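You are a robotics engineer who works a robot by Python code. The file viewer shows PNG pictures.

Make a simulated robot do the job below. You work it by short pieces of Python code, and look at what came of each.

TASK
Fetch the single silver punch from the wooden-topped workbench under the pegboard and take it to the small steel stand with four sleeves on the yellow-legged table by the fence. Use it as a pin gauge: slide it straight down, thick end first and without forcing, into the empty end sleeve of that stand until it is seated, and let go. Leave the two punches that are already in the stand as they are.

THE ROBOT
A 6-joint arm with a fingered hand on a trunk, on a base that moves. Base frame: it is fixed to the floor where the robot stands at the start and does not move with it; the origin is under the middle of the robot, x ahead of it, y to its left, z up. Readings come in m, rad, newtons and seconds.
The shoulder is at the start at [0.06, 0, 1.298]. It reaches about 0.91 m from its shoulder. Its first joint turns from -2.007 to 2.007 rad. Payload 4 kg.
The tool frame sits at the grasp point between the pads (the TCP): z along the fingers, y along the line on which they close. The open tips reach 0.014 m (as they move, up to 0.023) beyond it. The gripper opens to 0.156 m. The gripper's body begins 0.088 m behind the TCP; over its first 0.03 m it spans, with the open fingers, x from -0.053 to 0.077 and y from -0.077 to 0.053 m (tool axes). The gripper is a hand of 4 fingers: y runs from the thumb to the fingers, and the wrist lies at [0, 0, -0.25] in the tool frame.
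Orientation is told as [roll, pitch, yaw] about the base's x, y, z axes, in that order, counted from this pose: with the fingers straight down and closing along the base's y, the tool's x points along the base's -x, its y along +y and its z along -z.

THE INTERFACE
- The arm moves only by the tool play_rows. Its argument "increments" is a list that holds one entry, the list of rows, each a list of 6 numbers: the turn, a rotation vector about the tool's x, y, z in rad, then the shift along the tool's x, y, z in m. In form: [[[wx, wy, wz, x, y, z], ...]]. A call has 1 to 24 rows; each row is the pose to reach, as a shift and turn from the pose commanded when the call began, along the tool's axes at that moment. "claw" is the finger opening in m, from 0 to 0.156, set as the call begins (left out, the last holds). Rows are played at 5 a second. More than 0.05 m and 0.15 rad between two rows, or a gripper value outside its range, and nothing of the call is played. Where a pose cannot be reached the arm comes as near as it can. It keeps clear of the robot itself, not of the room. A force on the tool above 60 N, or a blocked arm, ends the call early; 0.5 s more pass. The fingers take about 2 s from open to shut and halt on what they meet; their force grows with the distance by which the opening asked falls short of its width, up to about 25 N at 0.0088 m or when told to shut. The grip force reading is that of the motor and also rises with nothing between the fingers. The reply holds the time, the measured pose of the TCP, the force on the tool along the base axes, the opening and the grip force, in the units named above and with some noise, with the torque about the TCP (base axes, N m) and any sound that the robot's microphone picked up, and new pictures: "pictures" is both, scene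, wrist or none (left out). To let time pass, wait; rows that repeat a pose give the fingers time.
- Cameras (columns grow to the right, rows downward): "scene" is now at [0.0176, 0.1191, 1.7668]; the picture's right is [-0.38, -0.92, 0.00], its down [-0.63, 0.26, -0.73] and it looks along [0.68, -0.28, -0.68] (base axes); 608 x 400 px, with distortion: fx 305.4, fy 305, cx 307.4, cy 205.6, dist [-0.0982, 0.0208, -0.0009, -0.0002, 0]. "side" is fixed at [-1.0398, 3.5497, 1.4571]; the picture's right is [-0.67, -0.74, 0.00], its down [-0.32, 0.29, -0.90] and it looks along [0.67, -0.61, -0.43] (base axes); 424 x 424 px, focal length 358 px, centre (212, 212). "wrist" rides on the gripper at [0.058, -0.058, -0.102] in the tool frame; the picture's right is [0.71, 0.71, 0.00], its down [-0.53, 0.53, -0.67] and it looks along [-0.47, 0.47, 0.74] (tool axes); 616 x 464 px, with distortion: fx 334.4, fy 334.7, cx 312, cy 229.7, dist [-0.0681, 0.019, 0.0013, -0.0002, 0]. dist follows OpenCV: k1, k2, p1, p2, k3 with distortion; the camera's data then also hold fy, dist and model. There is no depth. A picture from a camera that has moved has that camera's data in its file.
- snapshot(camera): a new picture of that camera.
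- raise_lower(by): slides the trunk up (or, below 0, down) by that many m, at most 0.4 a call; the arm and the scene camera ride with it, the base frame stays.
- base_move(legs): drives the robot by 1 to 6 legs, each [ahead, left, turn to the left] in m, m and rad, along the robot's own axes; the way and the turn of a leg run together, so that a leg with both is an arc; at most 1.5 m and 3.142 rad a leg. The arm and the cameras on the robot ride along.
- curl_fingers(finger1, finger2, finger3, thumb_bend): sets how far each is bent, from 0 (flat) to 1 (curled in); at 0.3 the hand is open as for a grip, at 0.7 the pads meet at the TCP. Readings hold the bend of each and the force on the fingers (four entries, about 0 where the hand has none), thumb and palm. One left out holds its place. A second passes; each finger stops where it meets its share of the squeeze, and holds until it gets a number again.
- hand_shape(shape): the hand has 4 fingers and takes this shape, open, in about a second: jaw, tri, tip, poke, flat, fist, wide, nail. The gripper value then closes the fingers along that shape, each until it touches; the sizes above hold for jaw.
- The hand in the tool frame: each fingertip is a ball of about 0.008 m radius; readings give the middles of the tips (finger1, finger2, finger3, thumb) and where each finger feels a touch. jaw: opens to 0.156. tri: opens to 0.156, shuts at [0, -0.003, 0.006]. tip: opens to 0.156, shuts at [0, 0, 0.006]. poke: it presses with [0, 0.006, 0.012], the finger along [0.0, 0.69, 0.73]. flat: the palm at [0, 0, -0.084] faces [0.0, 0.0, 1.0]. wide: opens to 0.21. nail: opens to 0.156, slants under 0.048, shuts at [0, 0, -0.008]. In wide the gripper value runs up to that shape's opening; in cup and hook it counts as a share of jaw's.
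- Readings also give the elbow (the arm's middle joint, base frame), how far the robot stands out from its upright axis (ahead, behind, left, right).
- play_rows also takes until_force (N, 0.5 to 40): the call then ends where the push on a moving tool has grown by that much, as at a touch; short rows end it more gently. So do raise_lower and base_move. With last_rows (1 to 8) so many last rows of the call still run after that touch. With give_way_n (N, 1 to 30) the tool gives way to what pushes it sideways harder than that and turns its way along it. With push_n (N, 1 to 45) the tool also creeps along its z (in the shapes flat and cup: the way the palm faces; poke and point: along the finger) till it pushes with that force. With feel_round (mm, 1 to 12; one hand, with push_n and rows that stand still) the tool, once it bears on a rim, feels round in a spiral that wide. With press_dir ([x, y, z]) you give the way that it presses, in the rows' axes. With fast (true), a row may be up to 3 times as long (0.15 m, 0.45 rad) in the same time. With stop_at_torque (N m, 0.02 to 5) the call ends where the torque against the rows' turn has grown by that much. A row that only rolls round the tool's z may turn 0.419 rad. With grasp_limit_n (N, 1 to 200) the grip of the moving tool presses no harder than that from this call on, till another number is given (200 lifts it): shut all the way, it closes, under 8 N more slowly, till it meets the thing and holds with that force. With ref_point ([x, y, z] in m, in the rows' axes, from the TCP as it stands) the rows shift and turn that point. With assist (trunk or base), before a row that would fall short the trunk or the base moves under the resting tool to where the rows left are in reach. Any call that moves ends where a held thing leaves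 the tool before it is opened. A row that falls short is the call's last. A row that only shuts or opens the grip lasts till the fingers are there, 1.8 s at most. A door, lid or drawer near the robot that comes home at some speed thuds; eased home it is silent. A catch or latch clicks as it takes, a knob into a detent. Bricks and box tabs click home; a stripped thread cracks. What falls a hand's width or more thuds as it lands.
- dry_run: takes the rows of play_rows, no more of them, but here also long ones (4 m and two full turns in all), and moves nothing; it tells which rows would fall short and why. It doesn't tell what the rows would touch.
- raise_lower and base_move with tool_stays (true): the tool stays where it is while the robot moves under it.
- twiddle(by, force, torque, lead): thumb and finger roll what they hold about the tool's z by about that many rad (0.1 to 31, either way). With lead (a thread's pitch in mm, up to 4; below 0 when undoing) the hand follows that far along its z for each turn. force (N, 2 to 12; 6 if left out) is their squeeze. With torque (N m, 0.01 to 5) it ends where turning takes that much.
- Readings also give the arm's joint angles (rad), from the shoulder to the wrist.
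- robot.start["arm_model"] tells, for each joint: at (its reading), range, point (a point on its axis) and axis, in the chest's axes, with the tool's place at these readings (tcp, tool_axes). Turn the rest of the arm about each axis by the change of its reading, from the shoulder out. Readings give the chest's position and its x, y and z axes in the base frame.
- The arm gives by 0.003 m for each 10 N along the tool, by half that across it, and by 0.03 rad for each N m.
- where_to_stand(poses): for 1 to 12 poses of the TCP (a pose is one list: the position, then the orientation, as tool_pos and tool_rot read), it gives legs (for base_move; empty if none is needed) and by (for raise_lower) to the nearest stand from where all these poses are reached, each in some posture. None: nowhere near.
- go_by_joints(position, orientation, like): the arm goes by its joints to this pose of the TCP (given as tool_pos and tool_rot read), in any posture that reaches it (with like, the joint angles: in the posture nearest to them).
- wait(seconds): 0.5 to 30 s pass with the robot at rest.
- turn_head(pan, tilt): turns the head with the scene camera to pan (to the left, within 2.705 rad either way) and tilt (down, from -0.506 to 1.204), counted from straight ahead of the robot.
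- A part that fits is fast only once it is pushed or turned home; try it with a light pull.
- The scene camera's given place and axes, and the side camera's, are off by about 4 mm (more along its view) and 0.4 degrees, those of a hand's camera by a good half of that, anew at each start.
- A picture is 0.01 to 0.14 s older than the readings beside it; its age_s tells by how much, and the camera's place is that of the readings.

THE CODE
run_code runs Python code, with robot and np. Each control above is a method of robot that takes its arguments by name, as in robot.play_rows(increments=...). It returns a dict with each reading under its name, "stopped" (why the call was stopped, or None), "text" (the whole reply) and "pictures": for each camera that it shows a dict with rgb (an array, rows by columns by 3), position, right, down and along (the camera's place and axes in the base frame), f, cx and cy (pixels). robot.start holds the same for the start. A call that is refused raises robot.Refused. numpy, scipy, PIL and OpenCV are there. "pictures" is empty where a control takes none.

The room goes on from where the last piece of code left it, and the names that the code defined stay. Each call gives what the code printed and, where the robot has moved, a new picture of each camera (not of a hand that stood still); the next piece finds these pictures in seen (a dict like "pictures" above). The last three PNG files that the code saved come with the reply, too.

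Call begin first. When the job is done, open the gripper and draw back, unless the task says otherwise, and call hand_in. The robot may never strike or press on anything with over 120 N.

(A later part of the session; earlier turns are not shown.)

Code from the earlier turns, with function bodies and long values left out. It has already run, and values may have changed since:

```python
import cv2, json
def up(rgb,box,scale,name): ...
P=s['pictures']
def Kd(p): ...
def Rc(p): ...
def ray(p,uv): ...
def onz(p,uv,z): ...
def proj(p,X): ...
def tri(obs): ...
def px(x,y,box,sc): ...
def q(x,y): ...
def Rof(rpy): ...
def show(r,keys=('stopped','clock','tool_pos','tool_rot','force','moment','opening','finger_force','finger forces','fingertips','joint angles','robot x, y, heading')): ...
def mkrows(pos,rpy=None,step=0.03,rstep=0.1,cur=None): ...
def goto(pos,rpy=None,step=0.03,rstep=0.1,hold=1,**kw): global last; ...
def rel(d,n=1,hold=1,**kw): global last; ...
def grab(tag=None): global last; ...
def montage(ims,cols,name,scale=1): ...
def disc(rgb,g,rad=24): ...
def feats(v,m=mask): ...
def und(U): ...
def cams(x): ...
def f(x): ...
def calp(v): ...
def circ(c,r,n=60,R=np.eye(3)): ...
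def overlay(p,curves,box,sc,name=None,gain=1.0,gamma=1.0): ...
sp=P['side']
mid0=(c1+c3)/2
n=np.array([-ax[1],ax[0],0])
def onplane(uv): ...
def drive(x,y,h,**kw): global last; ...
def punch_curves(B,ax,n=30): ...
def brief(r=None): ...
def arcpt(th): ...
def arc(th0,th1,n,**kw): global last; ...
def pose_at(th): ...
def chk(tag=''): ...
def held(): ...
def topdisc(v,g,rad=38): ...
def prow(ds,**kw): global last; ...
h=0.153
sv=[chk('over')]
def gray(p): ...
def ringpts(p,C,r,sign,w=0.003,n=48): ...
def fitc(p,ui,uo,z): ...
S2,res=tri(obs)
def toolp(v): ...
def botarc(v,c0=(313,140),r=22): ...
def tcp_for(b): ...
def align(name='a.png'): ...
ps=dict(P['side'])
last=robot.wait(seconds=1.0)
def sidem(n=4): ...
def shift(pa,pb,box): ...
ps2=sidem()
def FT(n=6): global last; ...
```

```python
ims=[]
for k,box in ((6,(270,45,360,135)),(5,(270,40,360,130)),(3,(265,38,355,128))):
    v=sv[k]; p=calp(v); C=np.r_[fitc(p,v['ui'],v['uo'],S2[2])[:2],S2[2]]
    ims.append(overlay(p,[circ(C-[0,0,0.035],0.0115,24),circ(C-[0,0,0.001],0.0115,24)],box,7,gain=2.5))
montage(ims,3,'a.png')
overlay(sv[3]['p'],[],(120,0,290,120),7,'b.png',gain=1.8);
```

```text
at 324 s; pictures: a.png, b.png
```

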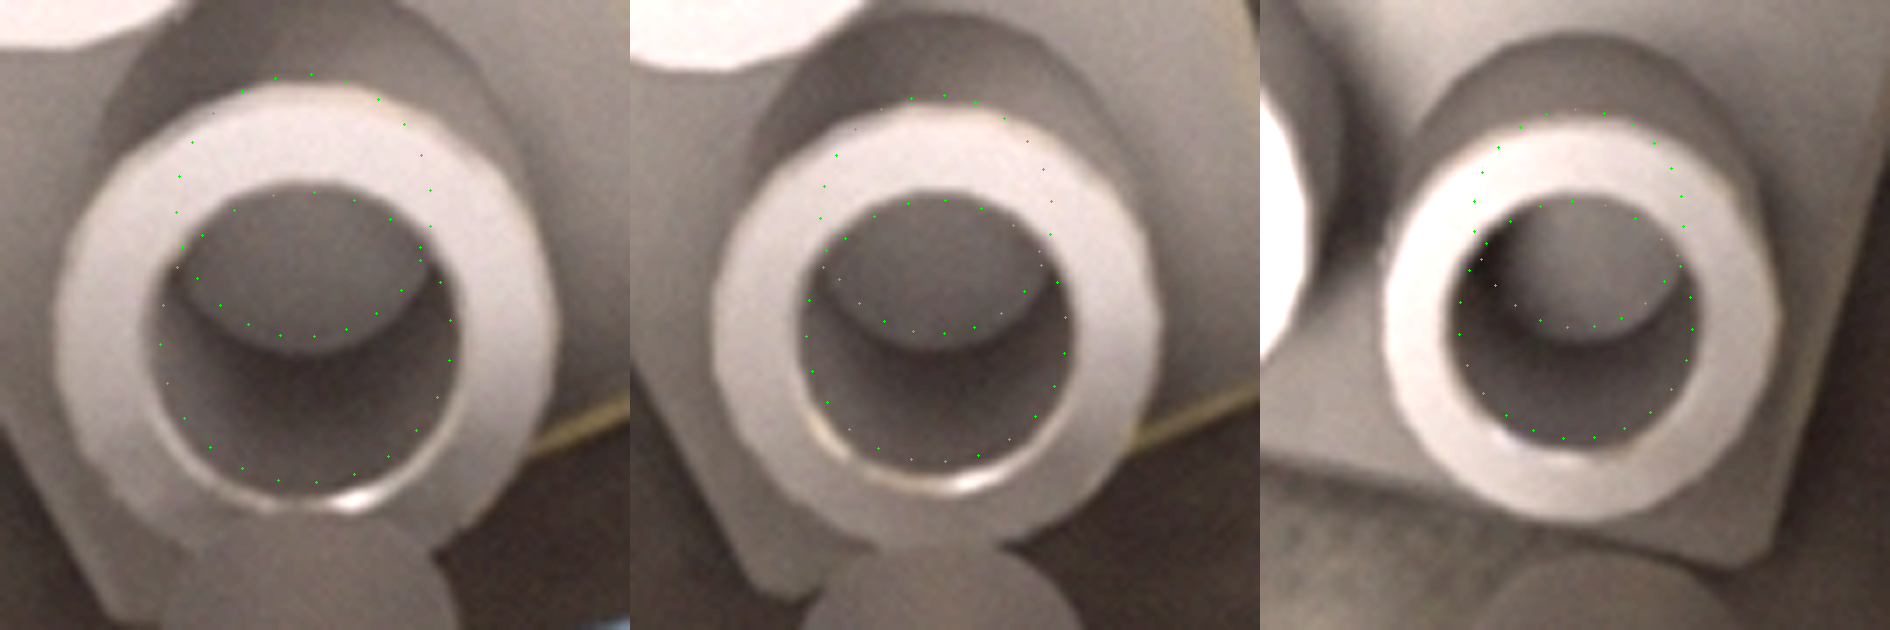

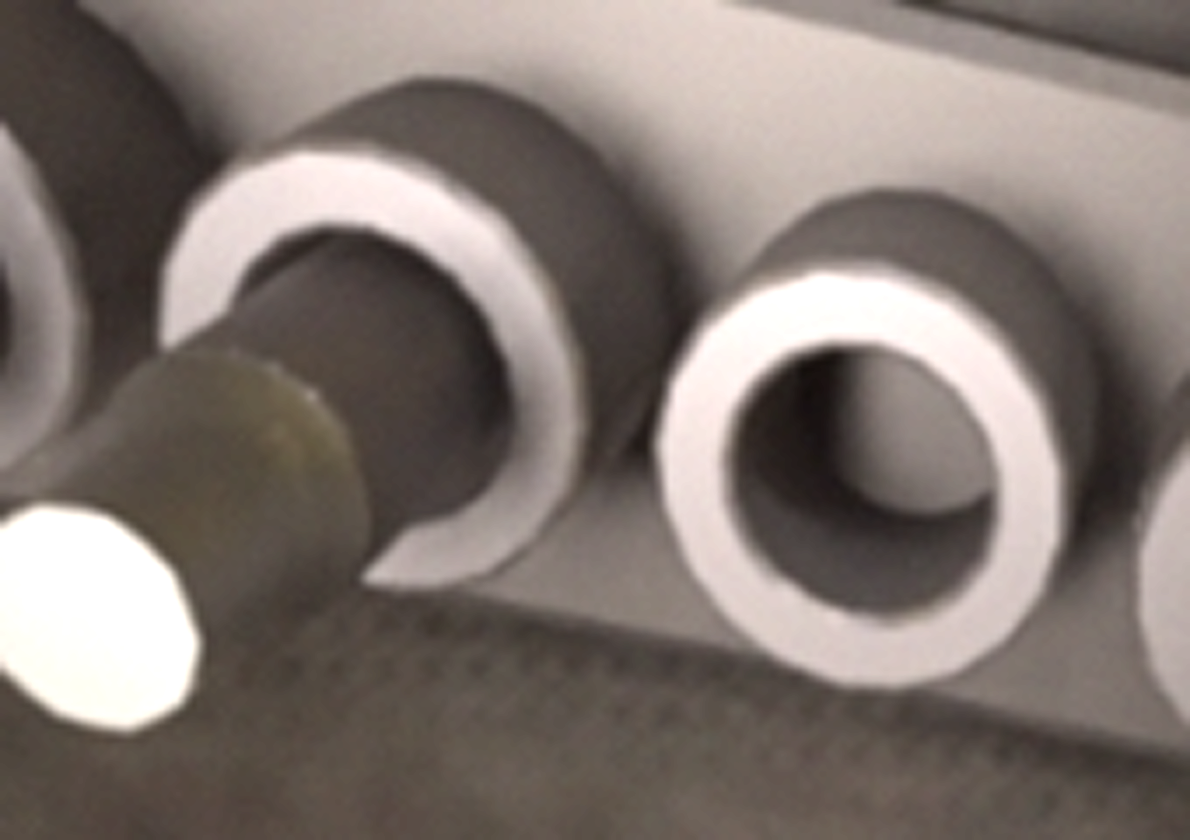

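```python
last=robot.play_rows(increments=[[[0,0,0,0,0,0]]*10],push_n=4); print(last['text'])
F,M=FT(10); print(F,M,last['tool_pos'],last['tool_rot'])
Fz=F[2]+2.45
print('contact xy',(-0.061*F[0]-M[1])/Fz,(M[0]-0.061*F[1])/Fz)
err=align()
```

```text
clock: 326.0
tool_pos: [-0.3994, 3.3608, 0.9265]
tool_rot: [0.008, -0.02, 0.505]
force: [-0.1, 0.2, 3.9]
mean force: [0.37, 0.13, 1.51]
moment: [-0.04, -0.01, -0.06]
opening: 0.0167
finger_force: 20.1
shape: jaw
bend: [0.67, 0.66, 0.66, 0.65]
finger forces: [18.7, 19.2, 18.8, 0.0, 19.4, 0.0]
fingertips: [[0.0151, 0.0007, 0.006], [0.0002, 0.016, 0.0062], [-0.0156, -0.0002, 0.0057], [0.0004, -0.0146, 0.0065]]
touch: [[0.01, -0.0002, 0.0061], [0.0, 0.0116, 0.0053], [-0.0115, 0.0, 0.0058], [0.0006, -0.0106, 0.0066]]
joint angles: [-0.271, 1.161, 0.0, 1.157, 0.014, 0.805, -1.662]
elbow: [-0.6599, 3.2405, 1.3887]
joints allow a turn about the tool's z of: [4.538, -1.222]
trunk travel left (down, up): [-0.853, 0.137]
robot x, y, heading: [-0.9907, 3.1066, 0.151]
stands out: [0.681, 0.322, 0.373, 0.372]
chest position: [-0.9908, 3.1098, 1.2979]
chest axes: [[0.9881, 0.1537, 0.0002], [-0.1537, 0.9881, 0.0], [-0.0002, -0.0001, 1.0]]
head pan, tilt: [0.302, 1.051]
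[0.337 0.386 2.539] [-0.018  0.01   0.   ] [-0.3995, 3.3608, 0.9263] [0.008, -0.02, 0.505]
contact xy -0.006124874724393666 -0.008327520545199437
sleeve [-0.3991  3.3611  0.8667] n 25 25 bottom [-0.3993  3.3617  0.8653] err [ 0.0002 -0.0006  0.0014] axis [ 0.003   0.0028 -1.    ]
at 332 s; pictures: scene, wrist, side, a.png
```

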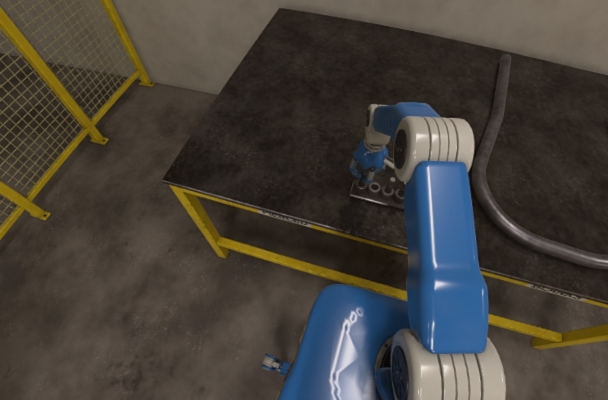

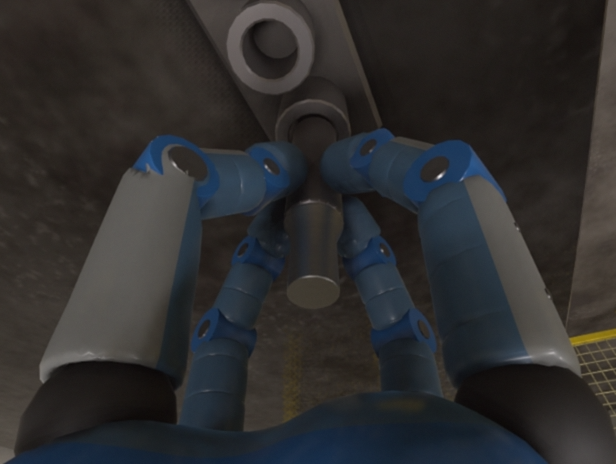

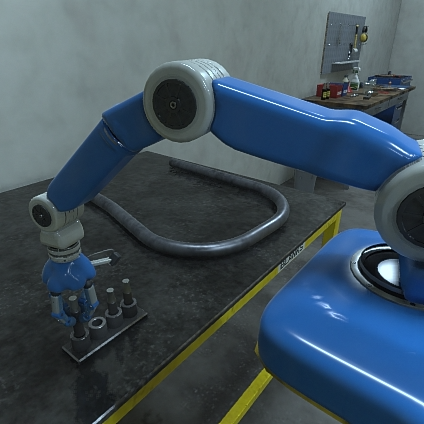

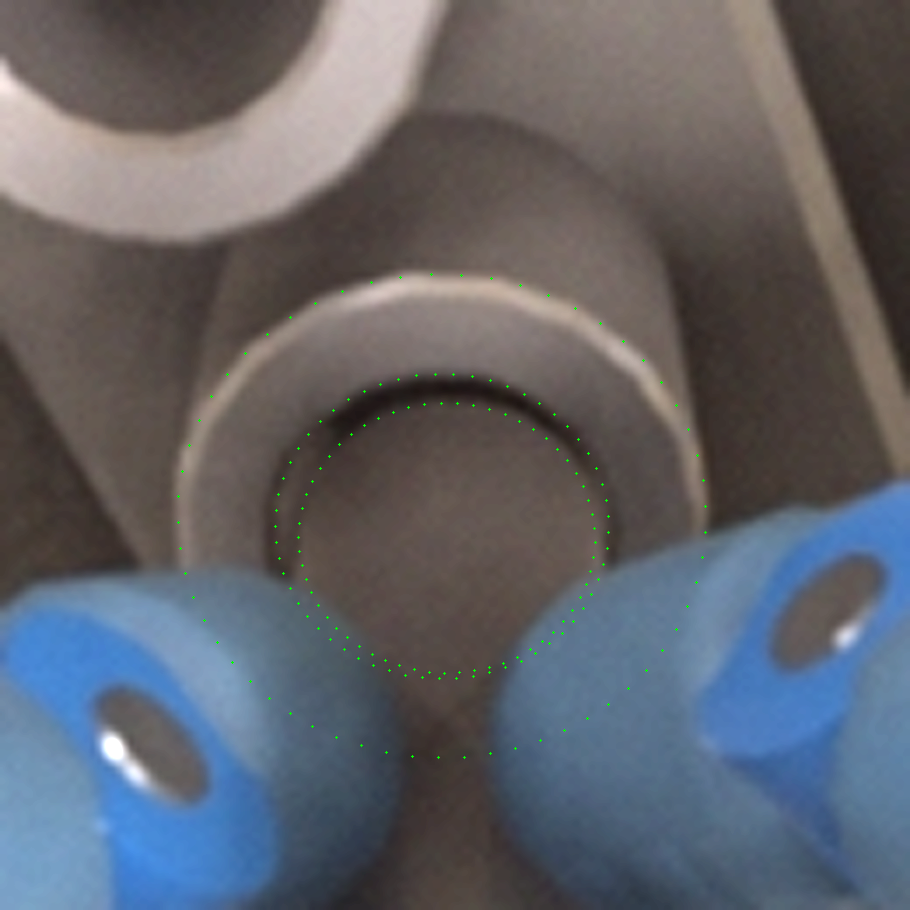

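```python
prow([[0,0,0.0015],[0,0,0.003],[0.0008,0.0012,0.003],[0.0008,0.0012,0.003],[0.0008,0.0012,0.003]]); brief()
err=align('b.png')
rel([0,0,-0.010],n=14,hold=0,until_force=3.5); brief()
print(FT(4),last['tool_pos'],last['tool_rot'])
err=align()
```

```text
t 332.7 stop None pos [-0.3992, 3.362, 0.9276] rot [0.008, -0.02, 0.505] F [-0.37, -0.07, -3.21] open 0.0177 ff [18.9, 19.5, 18.9, 0.0, 19.5, 0.0] touch [[0.0103, 0.0004, 0.0058], [-0.0004, 0.0106, 0.0062], [-0.0106, -0.0001, 0.006], [0.0001, -0.0106, 0.0049]] []
sleeve [-0.3994  3.362   0.8667] n 26 24 bottom [-0.3988  3.363   0.8668] err [-0.0006 -0.001  -0.0001] axis [ 0.003   0.0028 -1.    ]
t 336.4 stop None pos [-0.3982, 3.3628, 0.9185] rot [0.008, -0.02, 0.505] F [-0.2, 1.3, -2.7] open 0.0167 ff [18.6, 18.8, 18.8, 0.0, 19.2, 0.0] touch [[0.0104, -0.0005, 0.0062], [0.0, 0.0111, 0.0062], [-0.0108, 0.0008, 0.0057], [0.0004, -0.0096, 0.0059]] []
(array([ 0.13  , -0.24  , -2.3975]), array([ 0.01, -0.01,  0.  ])) [-0.3985, 3.3627, 0.9186] [0.008, -0.02, 0.505]
sleeve [-0.3986  3.362   0.8667] n 8 23 bottom [-0.3983  3.3636  0.8576] err [-0.0003 -0.0016  0.0091] axis [ 0.003   0.0028 -1.    ]
at 339 s; pictures: scene, wrist, side, b.png, a.png
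```

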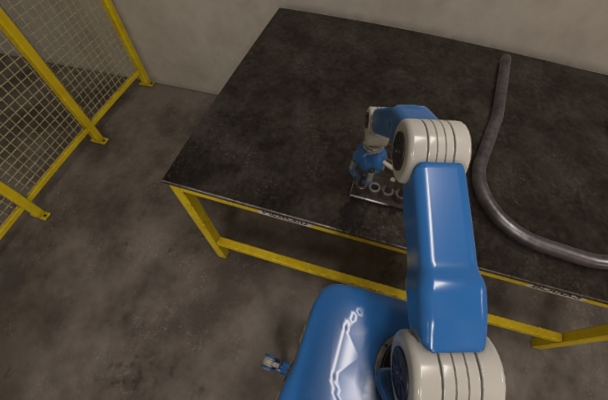

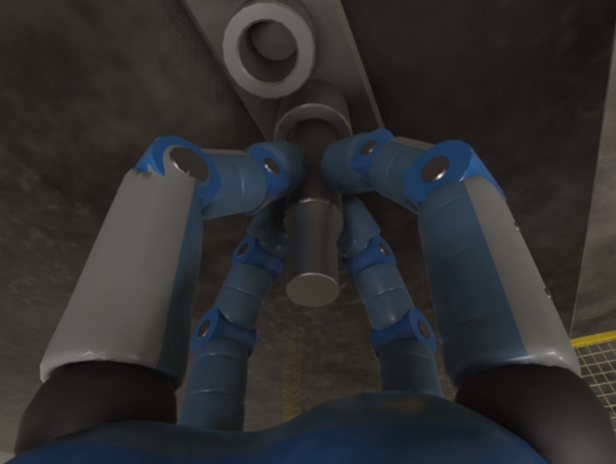

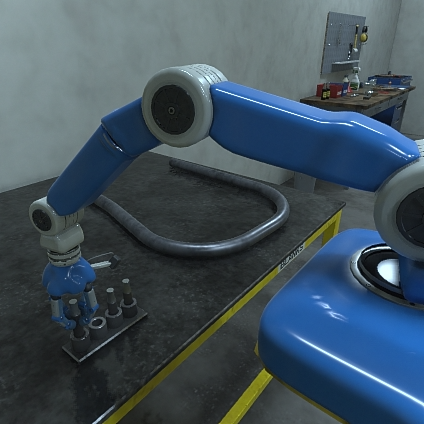

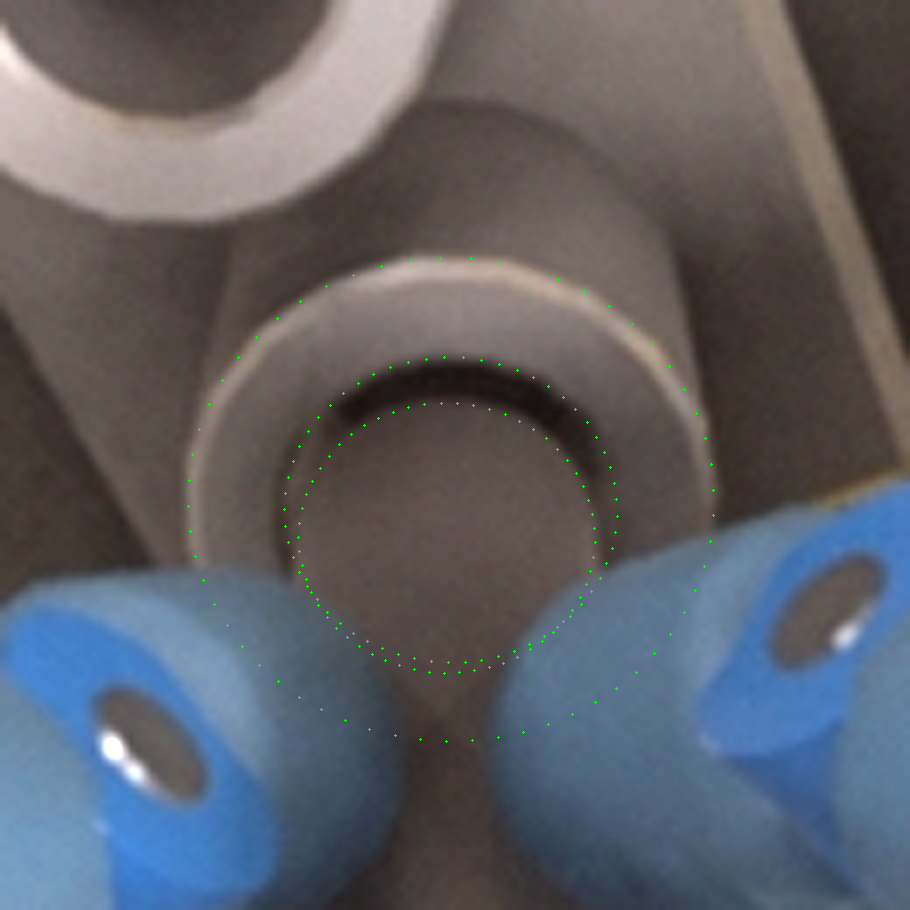

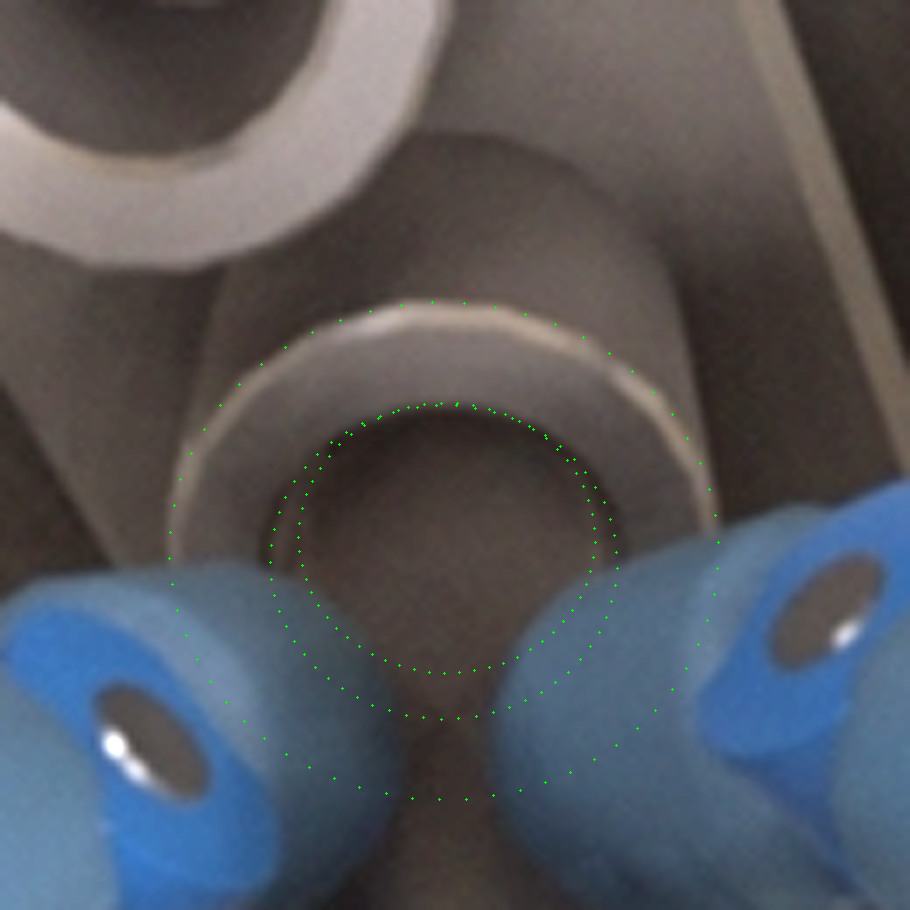

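```python
for i in range(5):
    r=rel([0,0,-0.008],n=10,hold=0,until_force=4); st=r['stopped']; brief()
    F,M=FT(3); print('   ',F,M,last['tool_pos'],'depth',round(0.9268-last['tool_pos'][2],4))
    if st or last['tool_pos'][2]<0.887: break
ps3=sidem(); overlay(ps3,[],(45,265,155,370),8,'b.png',gain=2.2);
```

```text
t 341.2 stop None pos [-0.3989, 3.3625, 0.9113] rot [0.008, -0.02, 0.505] F [-0.1, 0.9, -2.2] open 0.0167 ff [18.6, 18.8, 18.7, 0.0, 19.2, 0.1] touch [[0.0101, -0.0001, 0.0066], [-0.0003, 0.0109, 0.0061], [-0.0112, 0.0003, 0.0063], [-0.001, -0.0096, 0.0055]] []
    [ 0.2267 -0.0033 -2.35  ] [-0.0033 -0.02    0.0033] [-0.3989, 3.3625, 0.9113] depth 0.0155
t 345.1 stop None pos [-0.3998, 3.3618, 0.9021] rot [0.008, -0.02, 0.505] F [0.1, -0.1, -2.9] open 0.0167 ff [18.5, 18.8, 18.8, 0.1, 19.4, 0.0] touch [[0.0104, 0.0007, 0.0058], [0.001, 0.0111, 0.0056], [-0.0116, 0.0003, 0.0061], [0.0002, -0.0099, 0.0056]] []
    [ 0.0233 -0.0733 -2.44  ] [ 0.02   -0.0033  0.0067] [-0.3997, 3.3618, 0.9023] depth 0.0245
t 349.0 stop None pos [-0.3992, 3.3628, 0.8946] rot [0.008, -0.02, 0.505] F [0.3, 0.9, -1.6] open 0.0167 ff [17.7, 18.9, 17.8, 0.0, 18.8, 0.0] touch [[0.0099, 0.0008, 0.0062], [0.0, 0.0115, 0.0066], [-0.0108, 0.0002, 0.006], [0.0004, -0.0106, 0.006]] []
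    [-0.0033 -0.0933 -2.5133] [ 0.0033  0.0067 -0.0133] [-0.3992, 3.3629, 0.8947] depth 0.0321
t 352.4 stop stopped in row 7: the force on the tool changed by as much as was asked; the commanded pose now lies on the row's line, as far along as the tool got pos [-0.3989, 3.3628, 0.8924] rot [0.008, -0.02, 0.505] F [0.3, 0.5, -1.7] open 0.0166 ff [17.8, 19.0, 17.4, 0.1, 19.1, 0.0] touch [[0.0101, -0.0008, 0.0056], [-0.001, 0.0111, 0.0057], [-0.0112, -0.0007, 0.0065], [-0.0003, -0.0101, 0.0065]] []
    [-0.0333 -0.03   -2.0467] [-0.0233 -0.0067  0.0067] [-0.3987, 3.3628, 0.8924] depth 0.0344
at 354 s; pictures: scene, wrist, side, b.png
```

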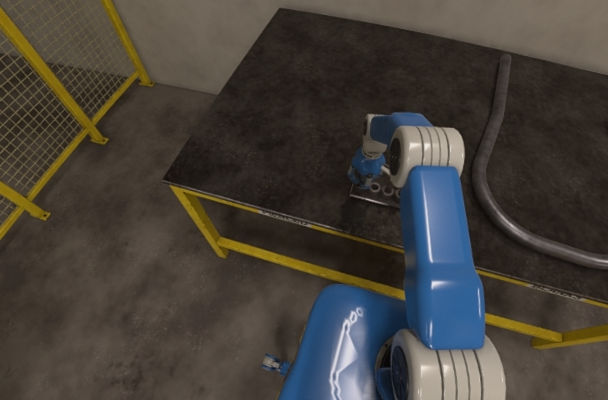

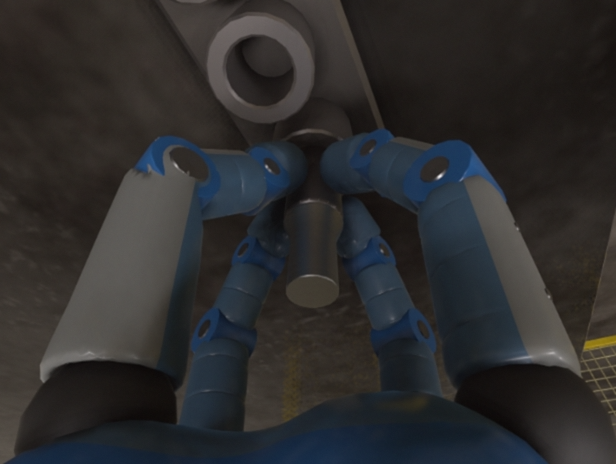

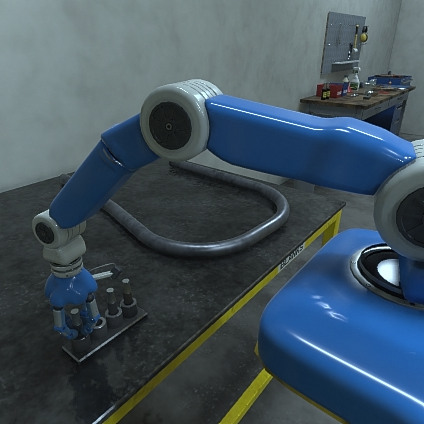

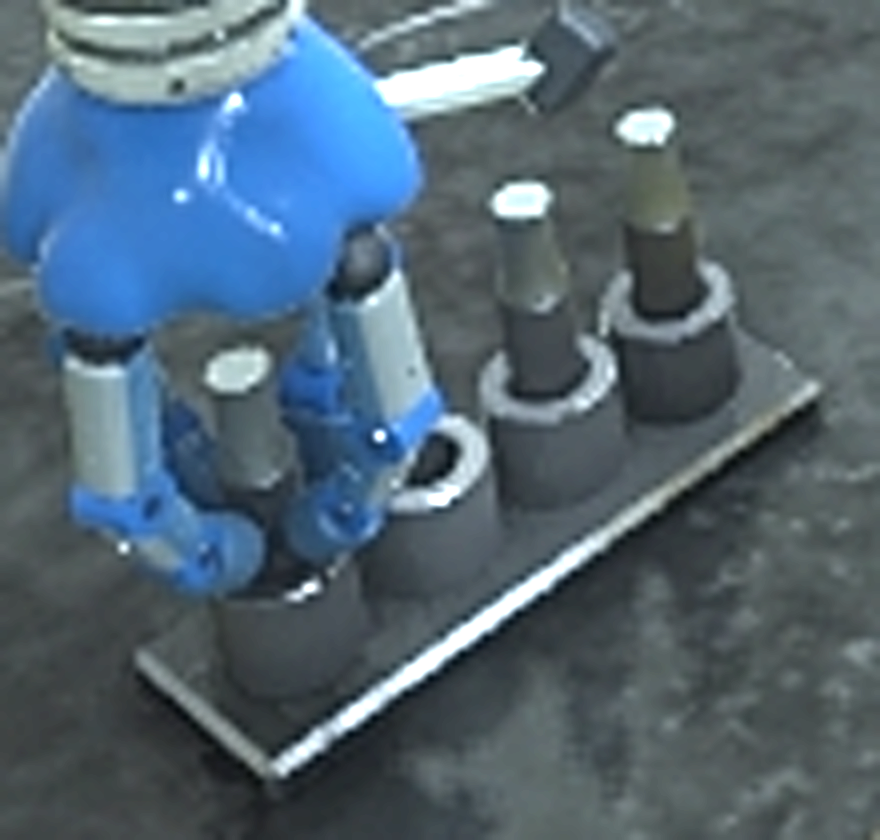

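```python
last=robot.play_rows(increments=[[[0,0,0,0,0,0]]*8],push_n=2); brief()
print(FT(3),last['tool_pos'])
rel([0,0,0],hold=8,claw=0.040); brief(); print(last['fingertips'])
vrel=grab()
if max(last['finger forces'])<1:
    rel([0,0,0.065],n=13,until_force=4); brief()
vup=grab()
ps4=sidem(); overlay(ps4,[],(45,265,155,370),8,'b.png',gain=2.2);
```

```text
t 355.9 stop None pos [-0.3991, 3.3632, 0.8915] rot [0.008, -0.02, 0.505] F [-0.42, -0.12, -0.15] open 0.0168 ff [17.8, 19.1, 16.8, 0.0, 18.8, 0.0] touch [[0.01, -0.0001, 0.0056], [0.0004, 0.0112, 0.0055], [-0.0104, -0.0001, 0.0064], [0.0001, -0.0102, 0.0061]] []
(array([-0.05  ,  0.0333, -2.2433]), array([0.0033, 0.0167, 0.0133])) [-0.399, 3.3631, 0.8916]
t 360.2 stop None pos [-0.3993, 3.363, 0.8911] rot [0.008, -0.02, 0.505] F [0.12, 0.09, -0.09] open 0.0397 ff [0.0, 0.0, 0.0, 0.1, 0.0, 0.0] touch None []
[[0.0279, 0.0001, 0.0059], [0.0003, 0.0283, 0.0058], [-0.0275, -0.0002, 0.0059], [-0.0002, -0.0293, 0.0061]]
t 363.9 stop None pos [-0.3987, 3.3619, 0.9574] rot [0.008, -0.02, 0.505] F [-0.4, -0.4, 0.3] open 0.0397 ff [0.0, 0.0, 0.0, 0.1, 0.1, 0.1] touch None []
at 364 s; pictures: scene, wrist, side, b.png
```

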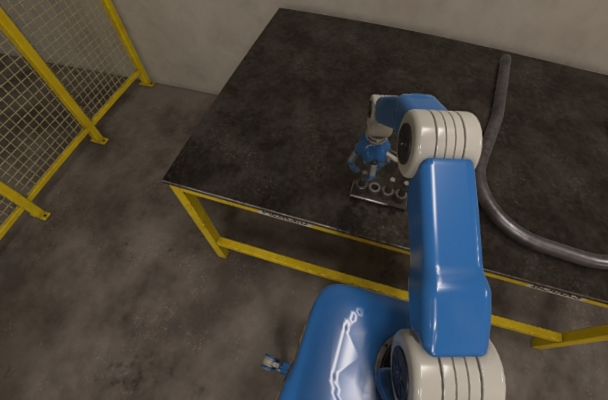

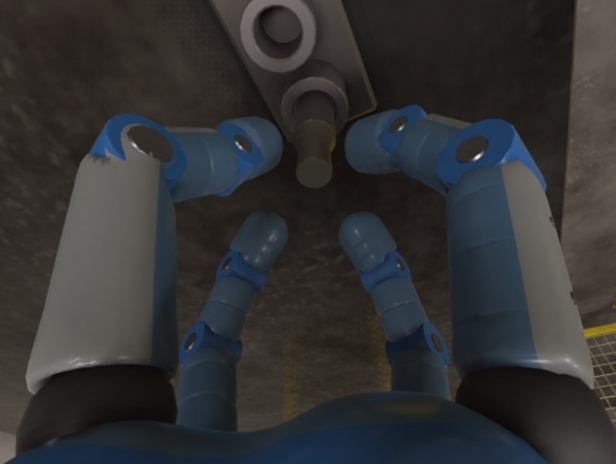

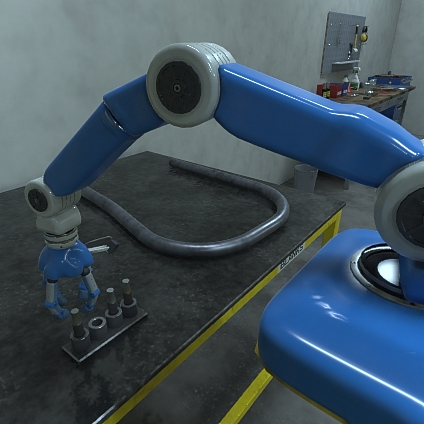

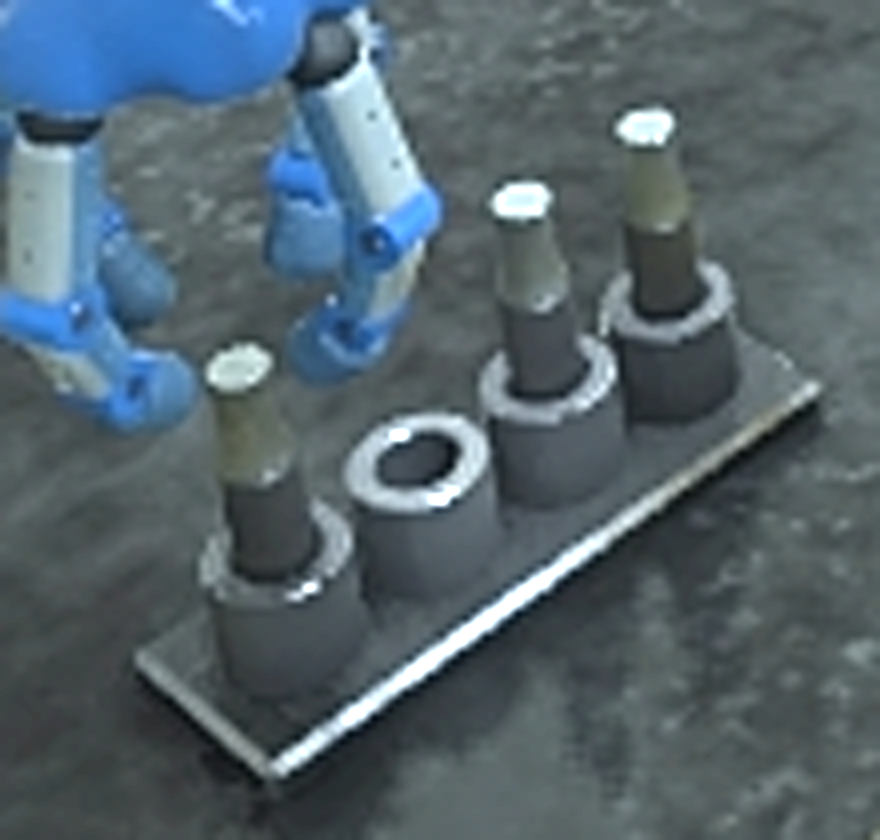

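```python
rel([0,0,0.10],n=8)
goto([-0.52,3.25,1.10],[0,0,h],step=0.02,claw=0.156); brief()
last=robot.wait(seconds=3)
ps5=sidem(6); overlay(ps5,[],(45,265,155,370),8,'b.png',gain=2.2)
g=ps5['rgb'].astype(float).mean(2)
def cen(u):
    x,y=int(round(u[0])),int(round(u[1])); w=g[y-4:y+4,x-5:x+6]; w=np.clip(w-(w.max()+np.median(w))/2,0,None); yy,xx=np.mgrid[y-4:y+4,x-5:x+6]; return (np.sum(xx*w)/w.sum(),np.sum(yy*w)/w.sum())
for nm,u in dict(mine=px(240,367,(45,265),8),p3=px(521,200,(45,265),8),p4=px(645,127,(45,265),8)).items():
    o,vv=ray(sp,cen(u)); print(nm,o+vv*((mid0-o)@n)/(vv@n))
print('stand shift px',shift(P['side'],ps5,(100,272,152,345)))
```

```text
t 369.0 stop None pos [-0.5208, 3.2517, 1.1009] rot [0.0, 0.007, 0.148] F [0.1, 0.7, 0.7] open 0.1547 ff [0.1, 0.0, 0.0, 0.1, 0.0, 0.0] touch None []
mine [-0.3852  3.3596  0.9239]
p3 [-0.3708  3.2673  0.9244]
p4 [-0.3635  3.2209  0.9241]
stand shift px [ 0.0535 -0.283 ]
at 372 s; pictures: scene, wrist, side, b.png
```

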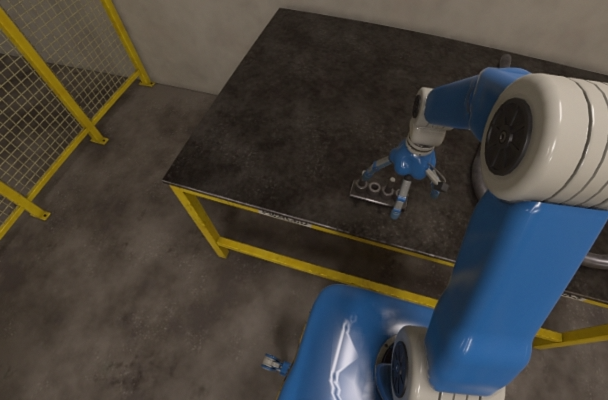

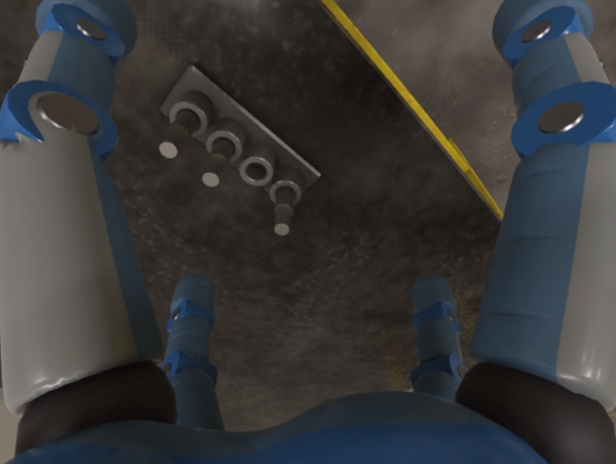

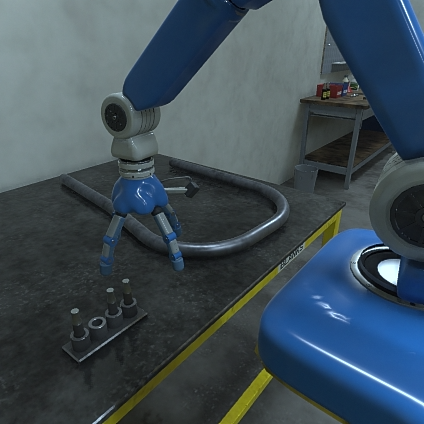

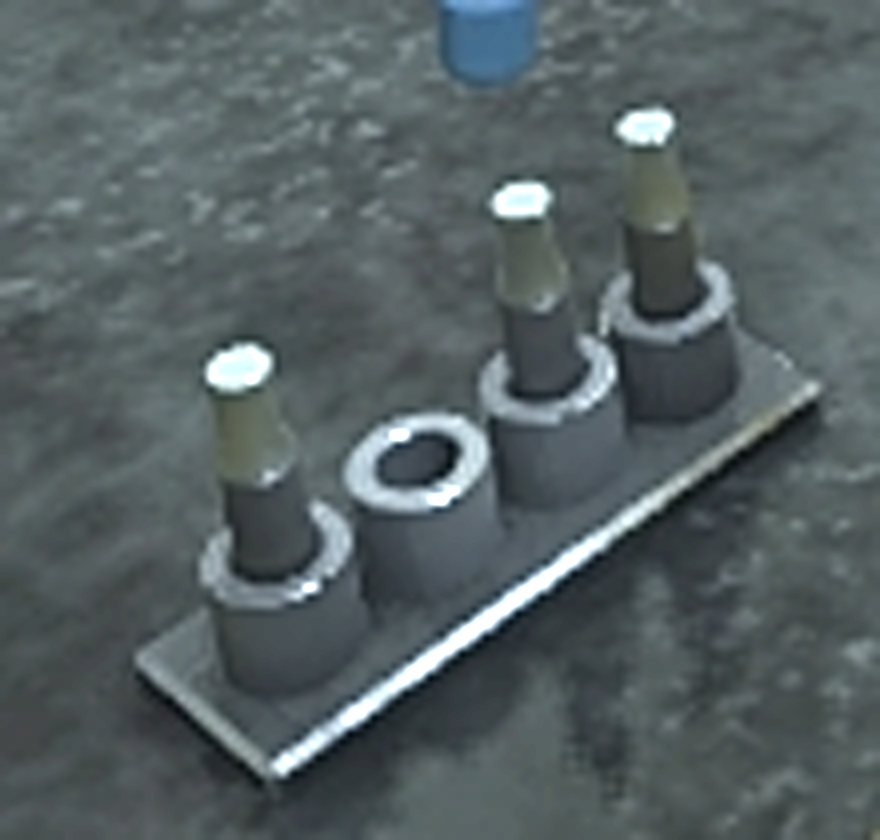

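Request:
hand_in()

```text
Handed in.
```

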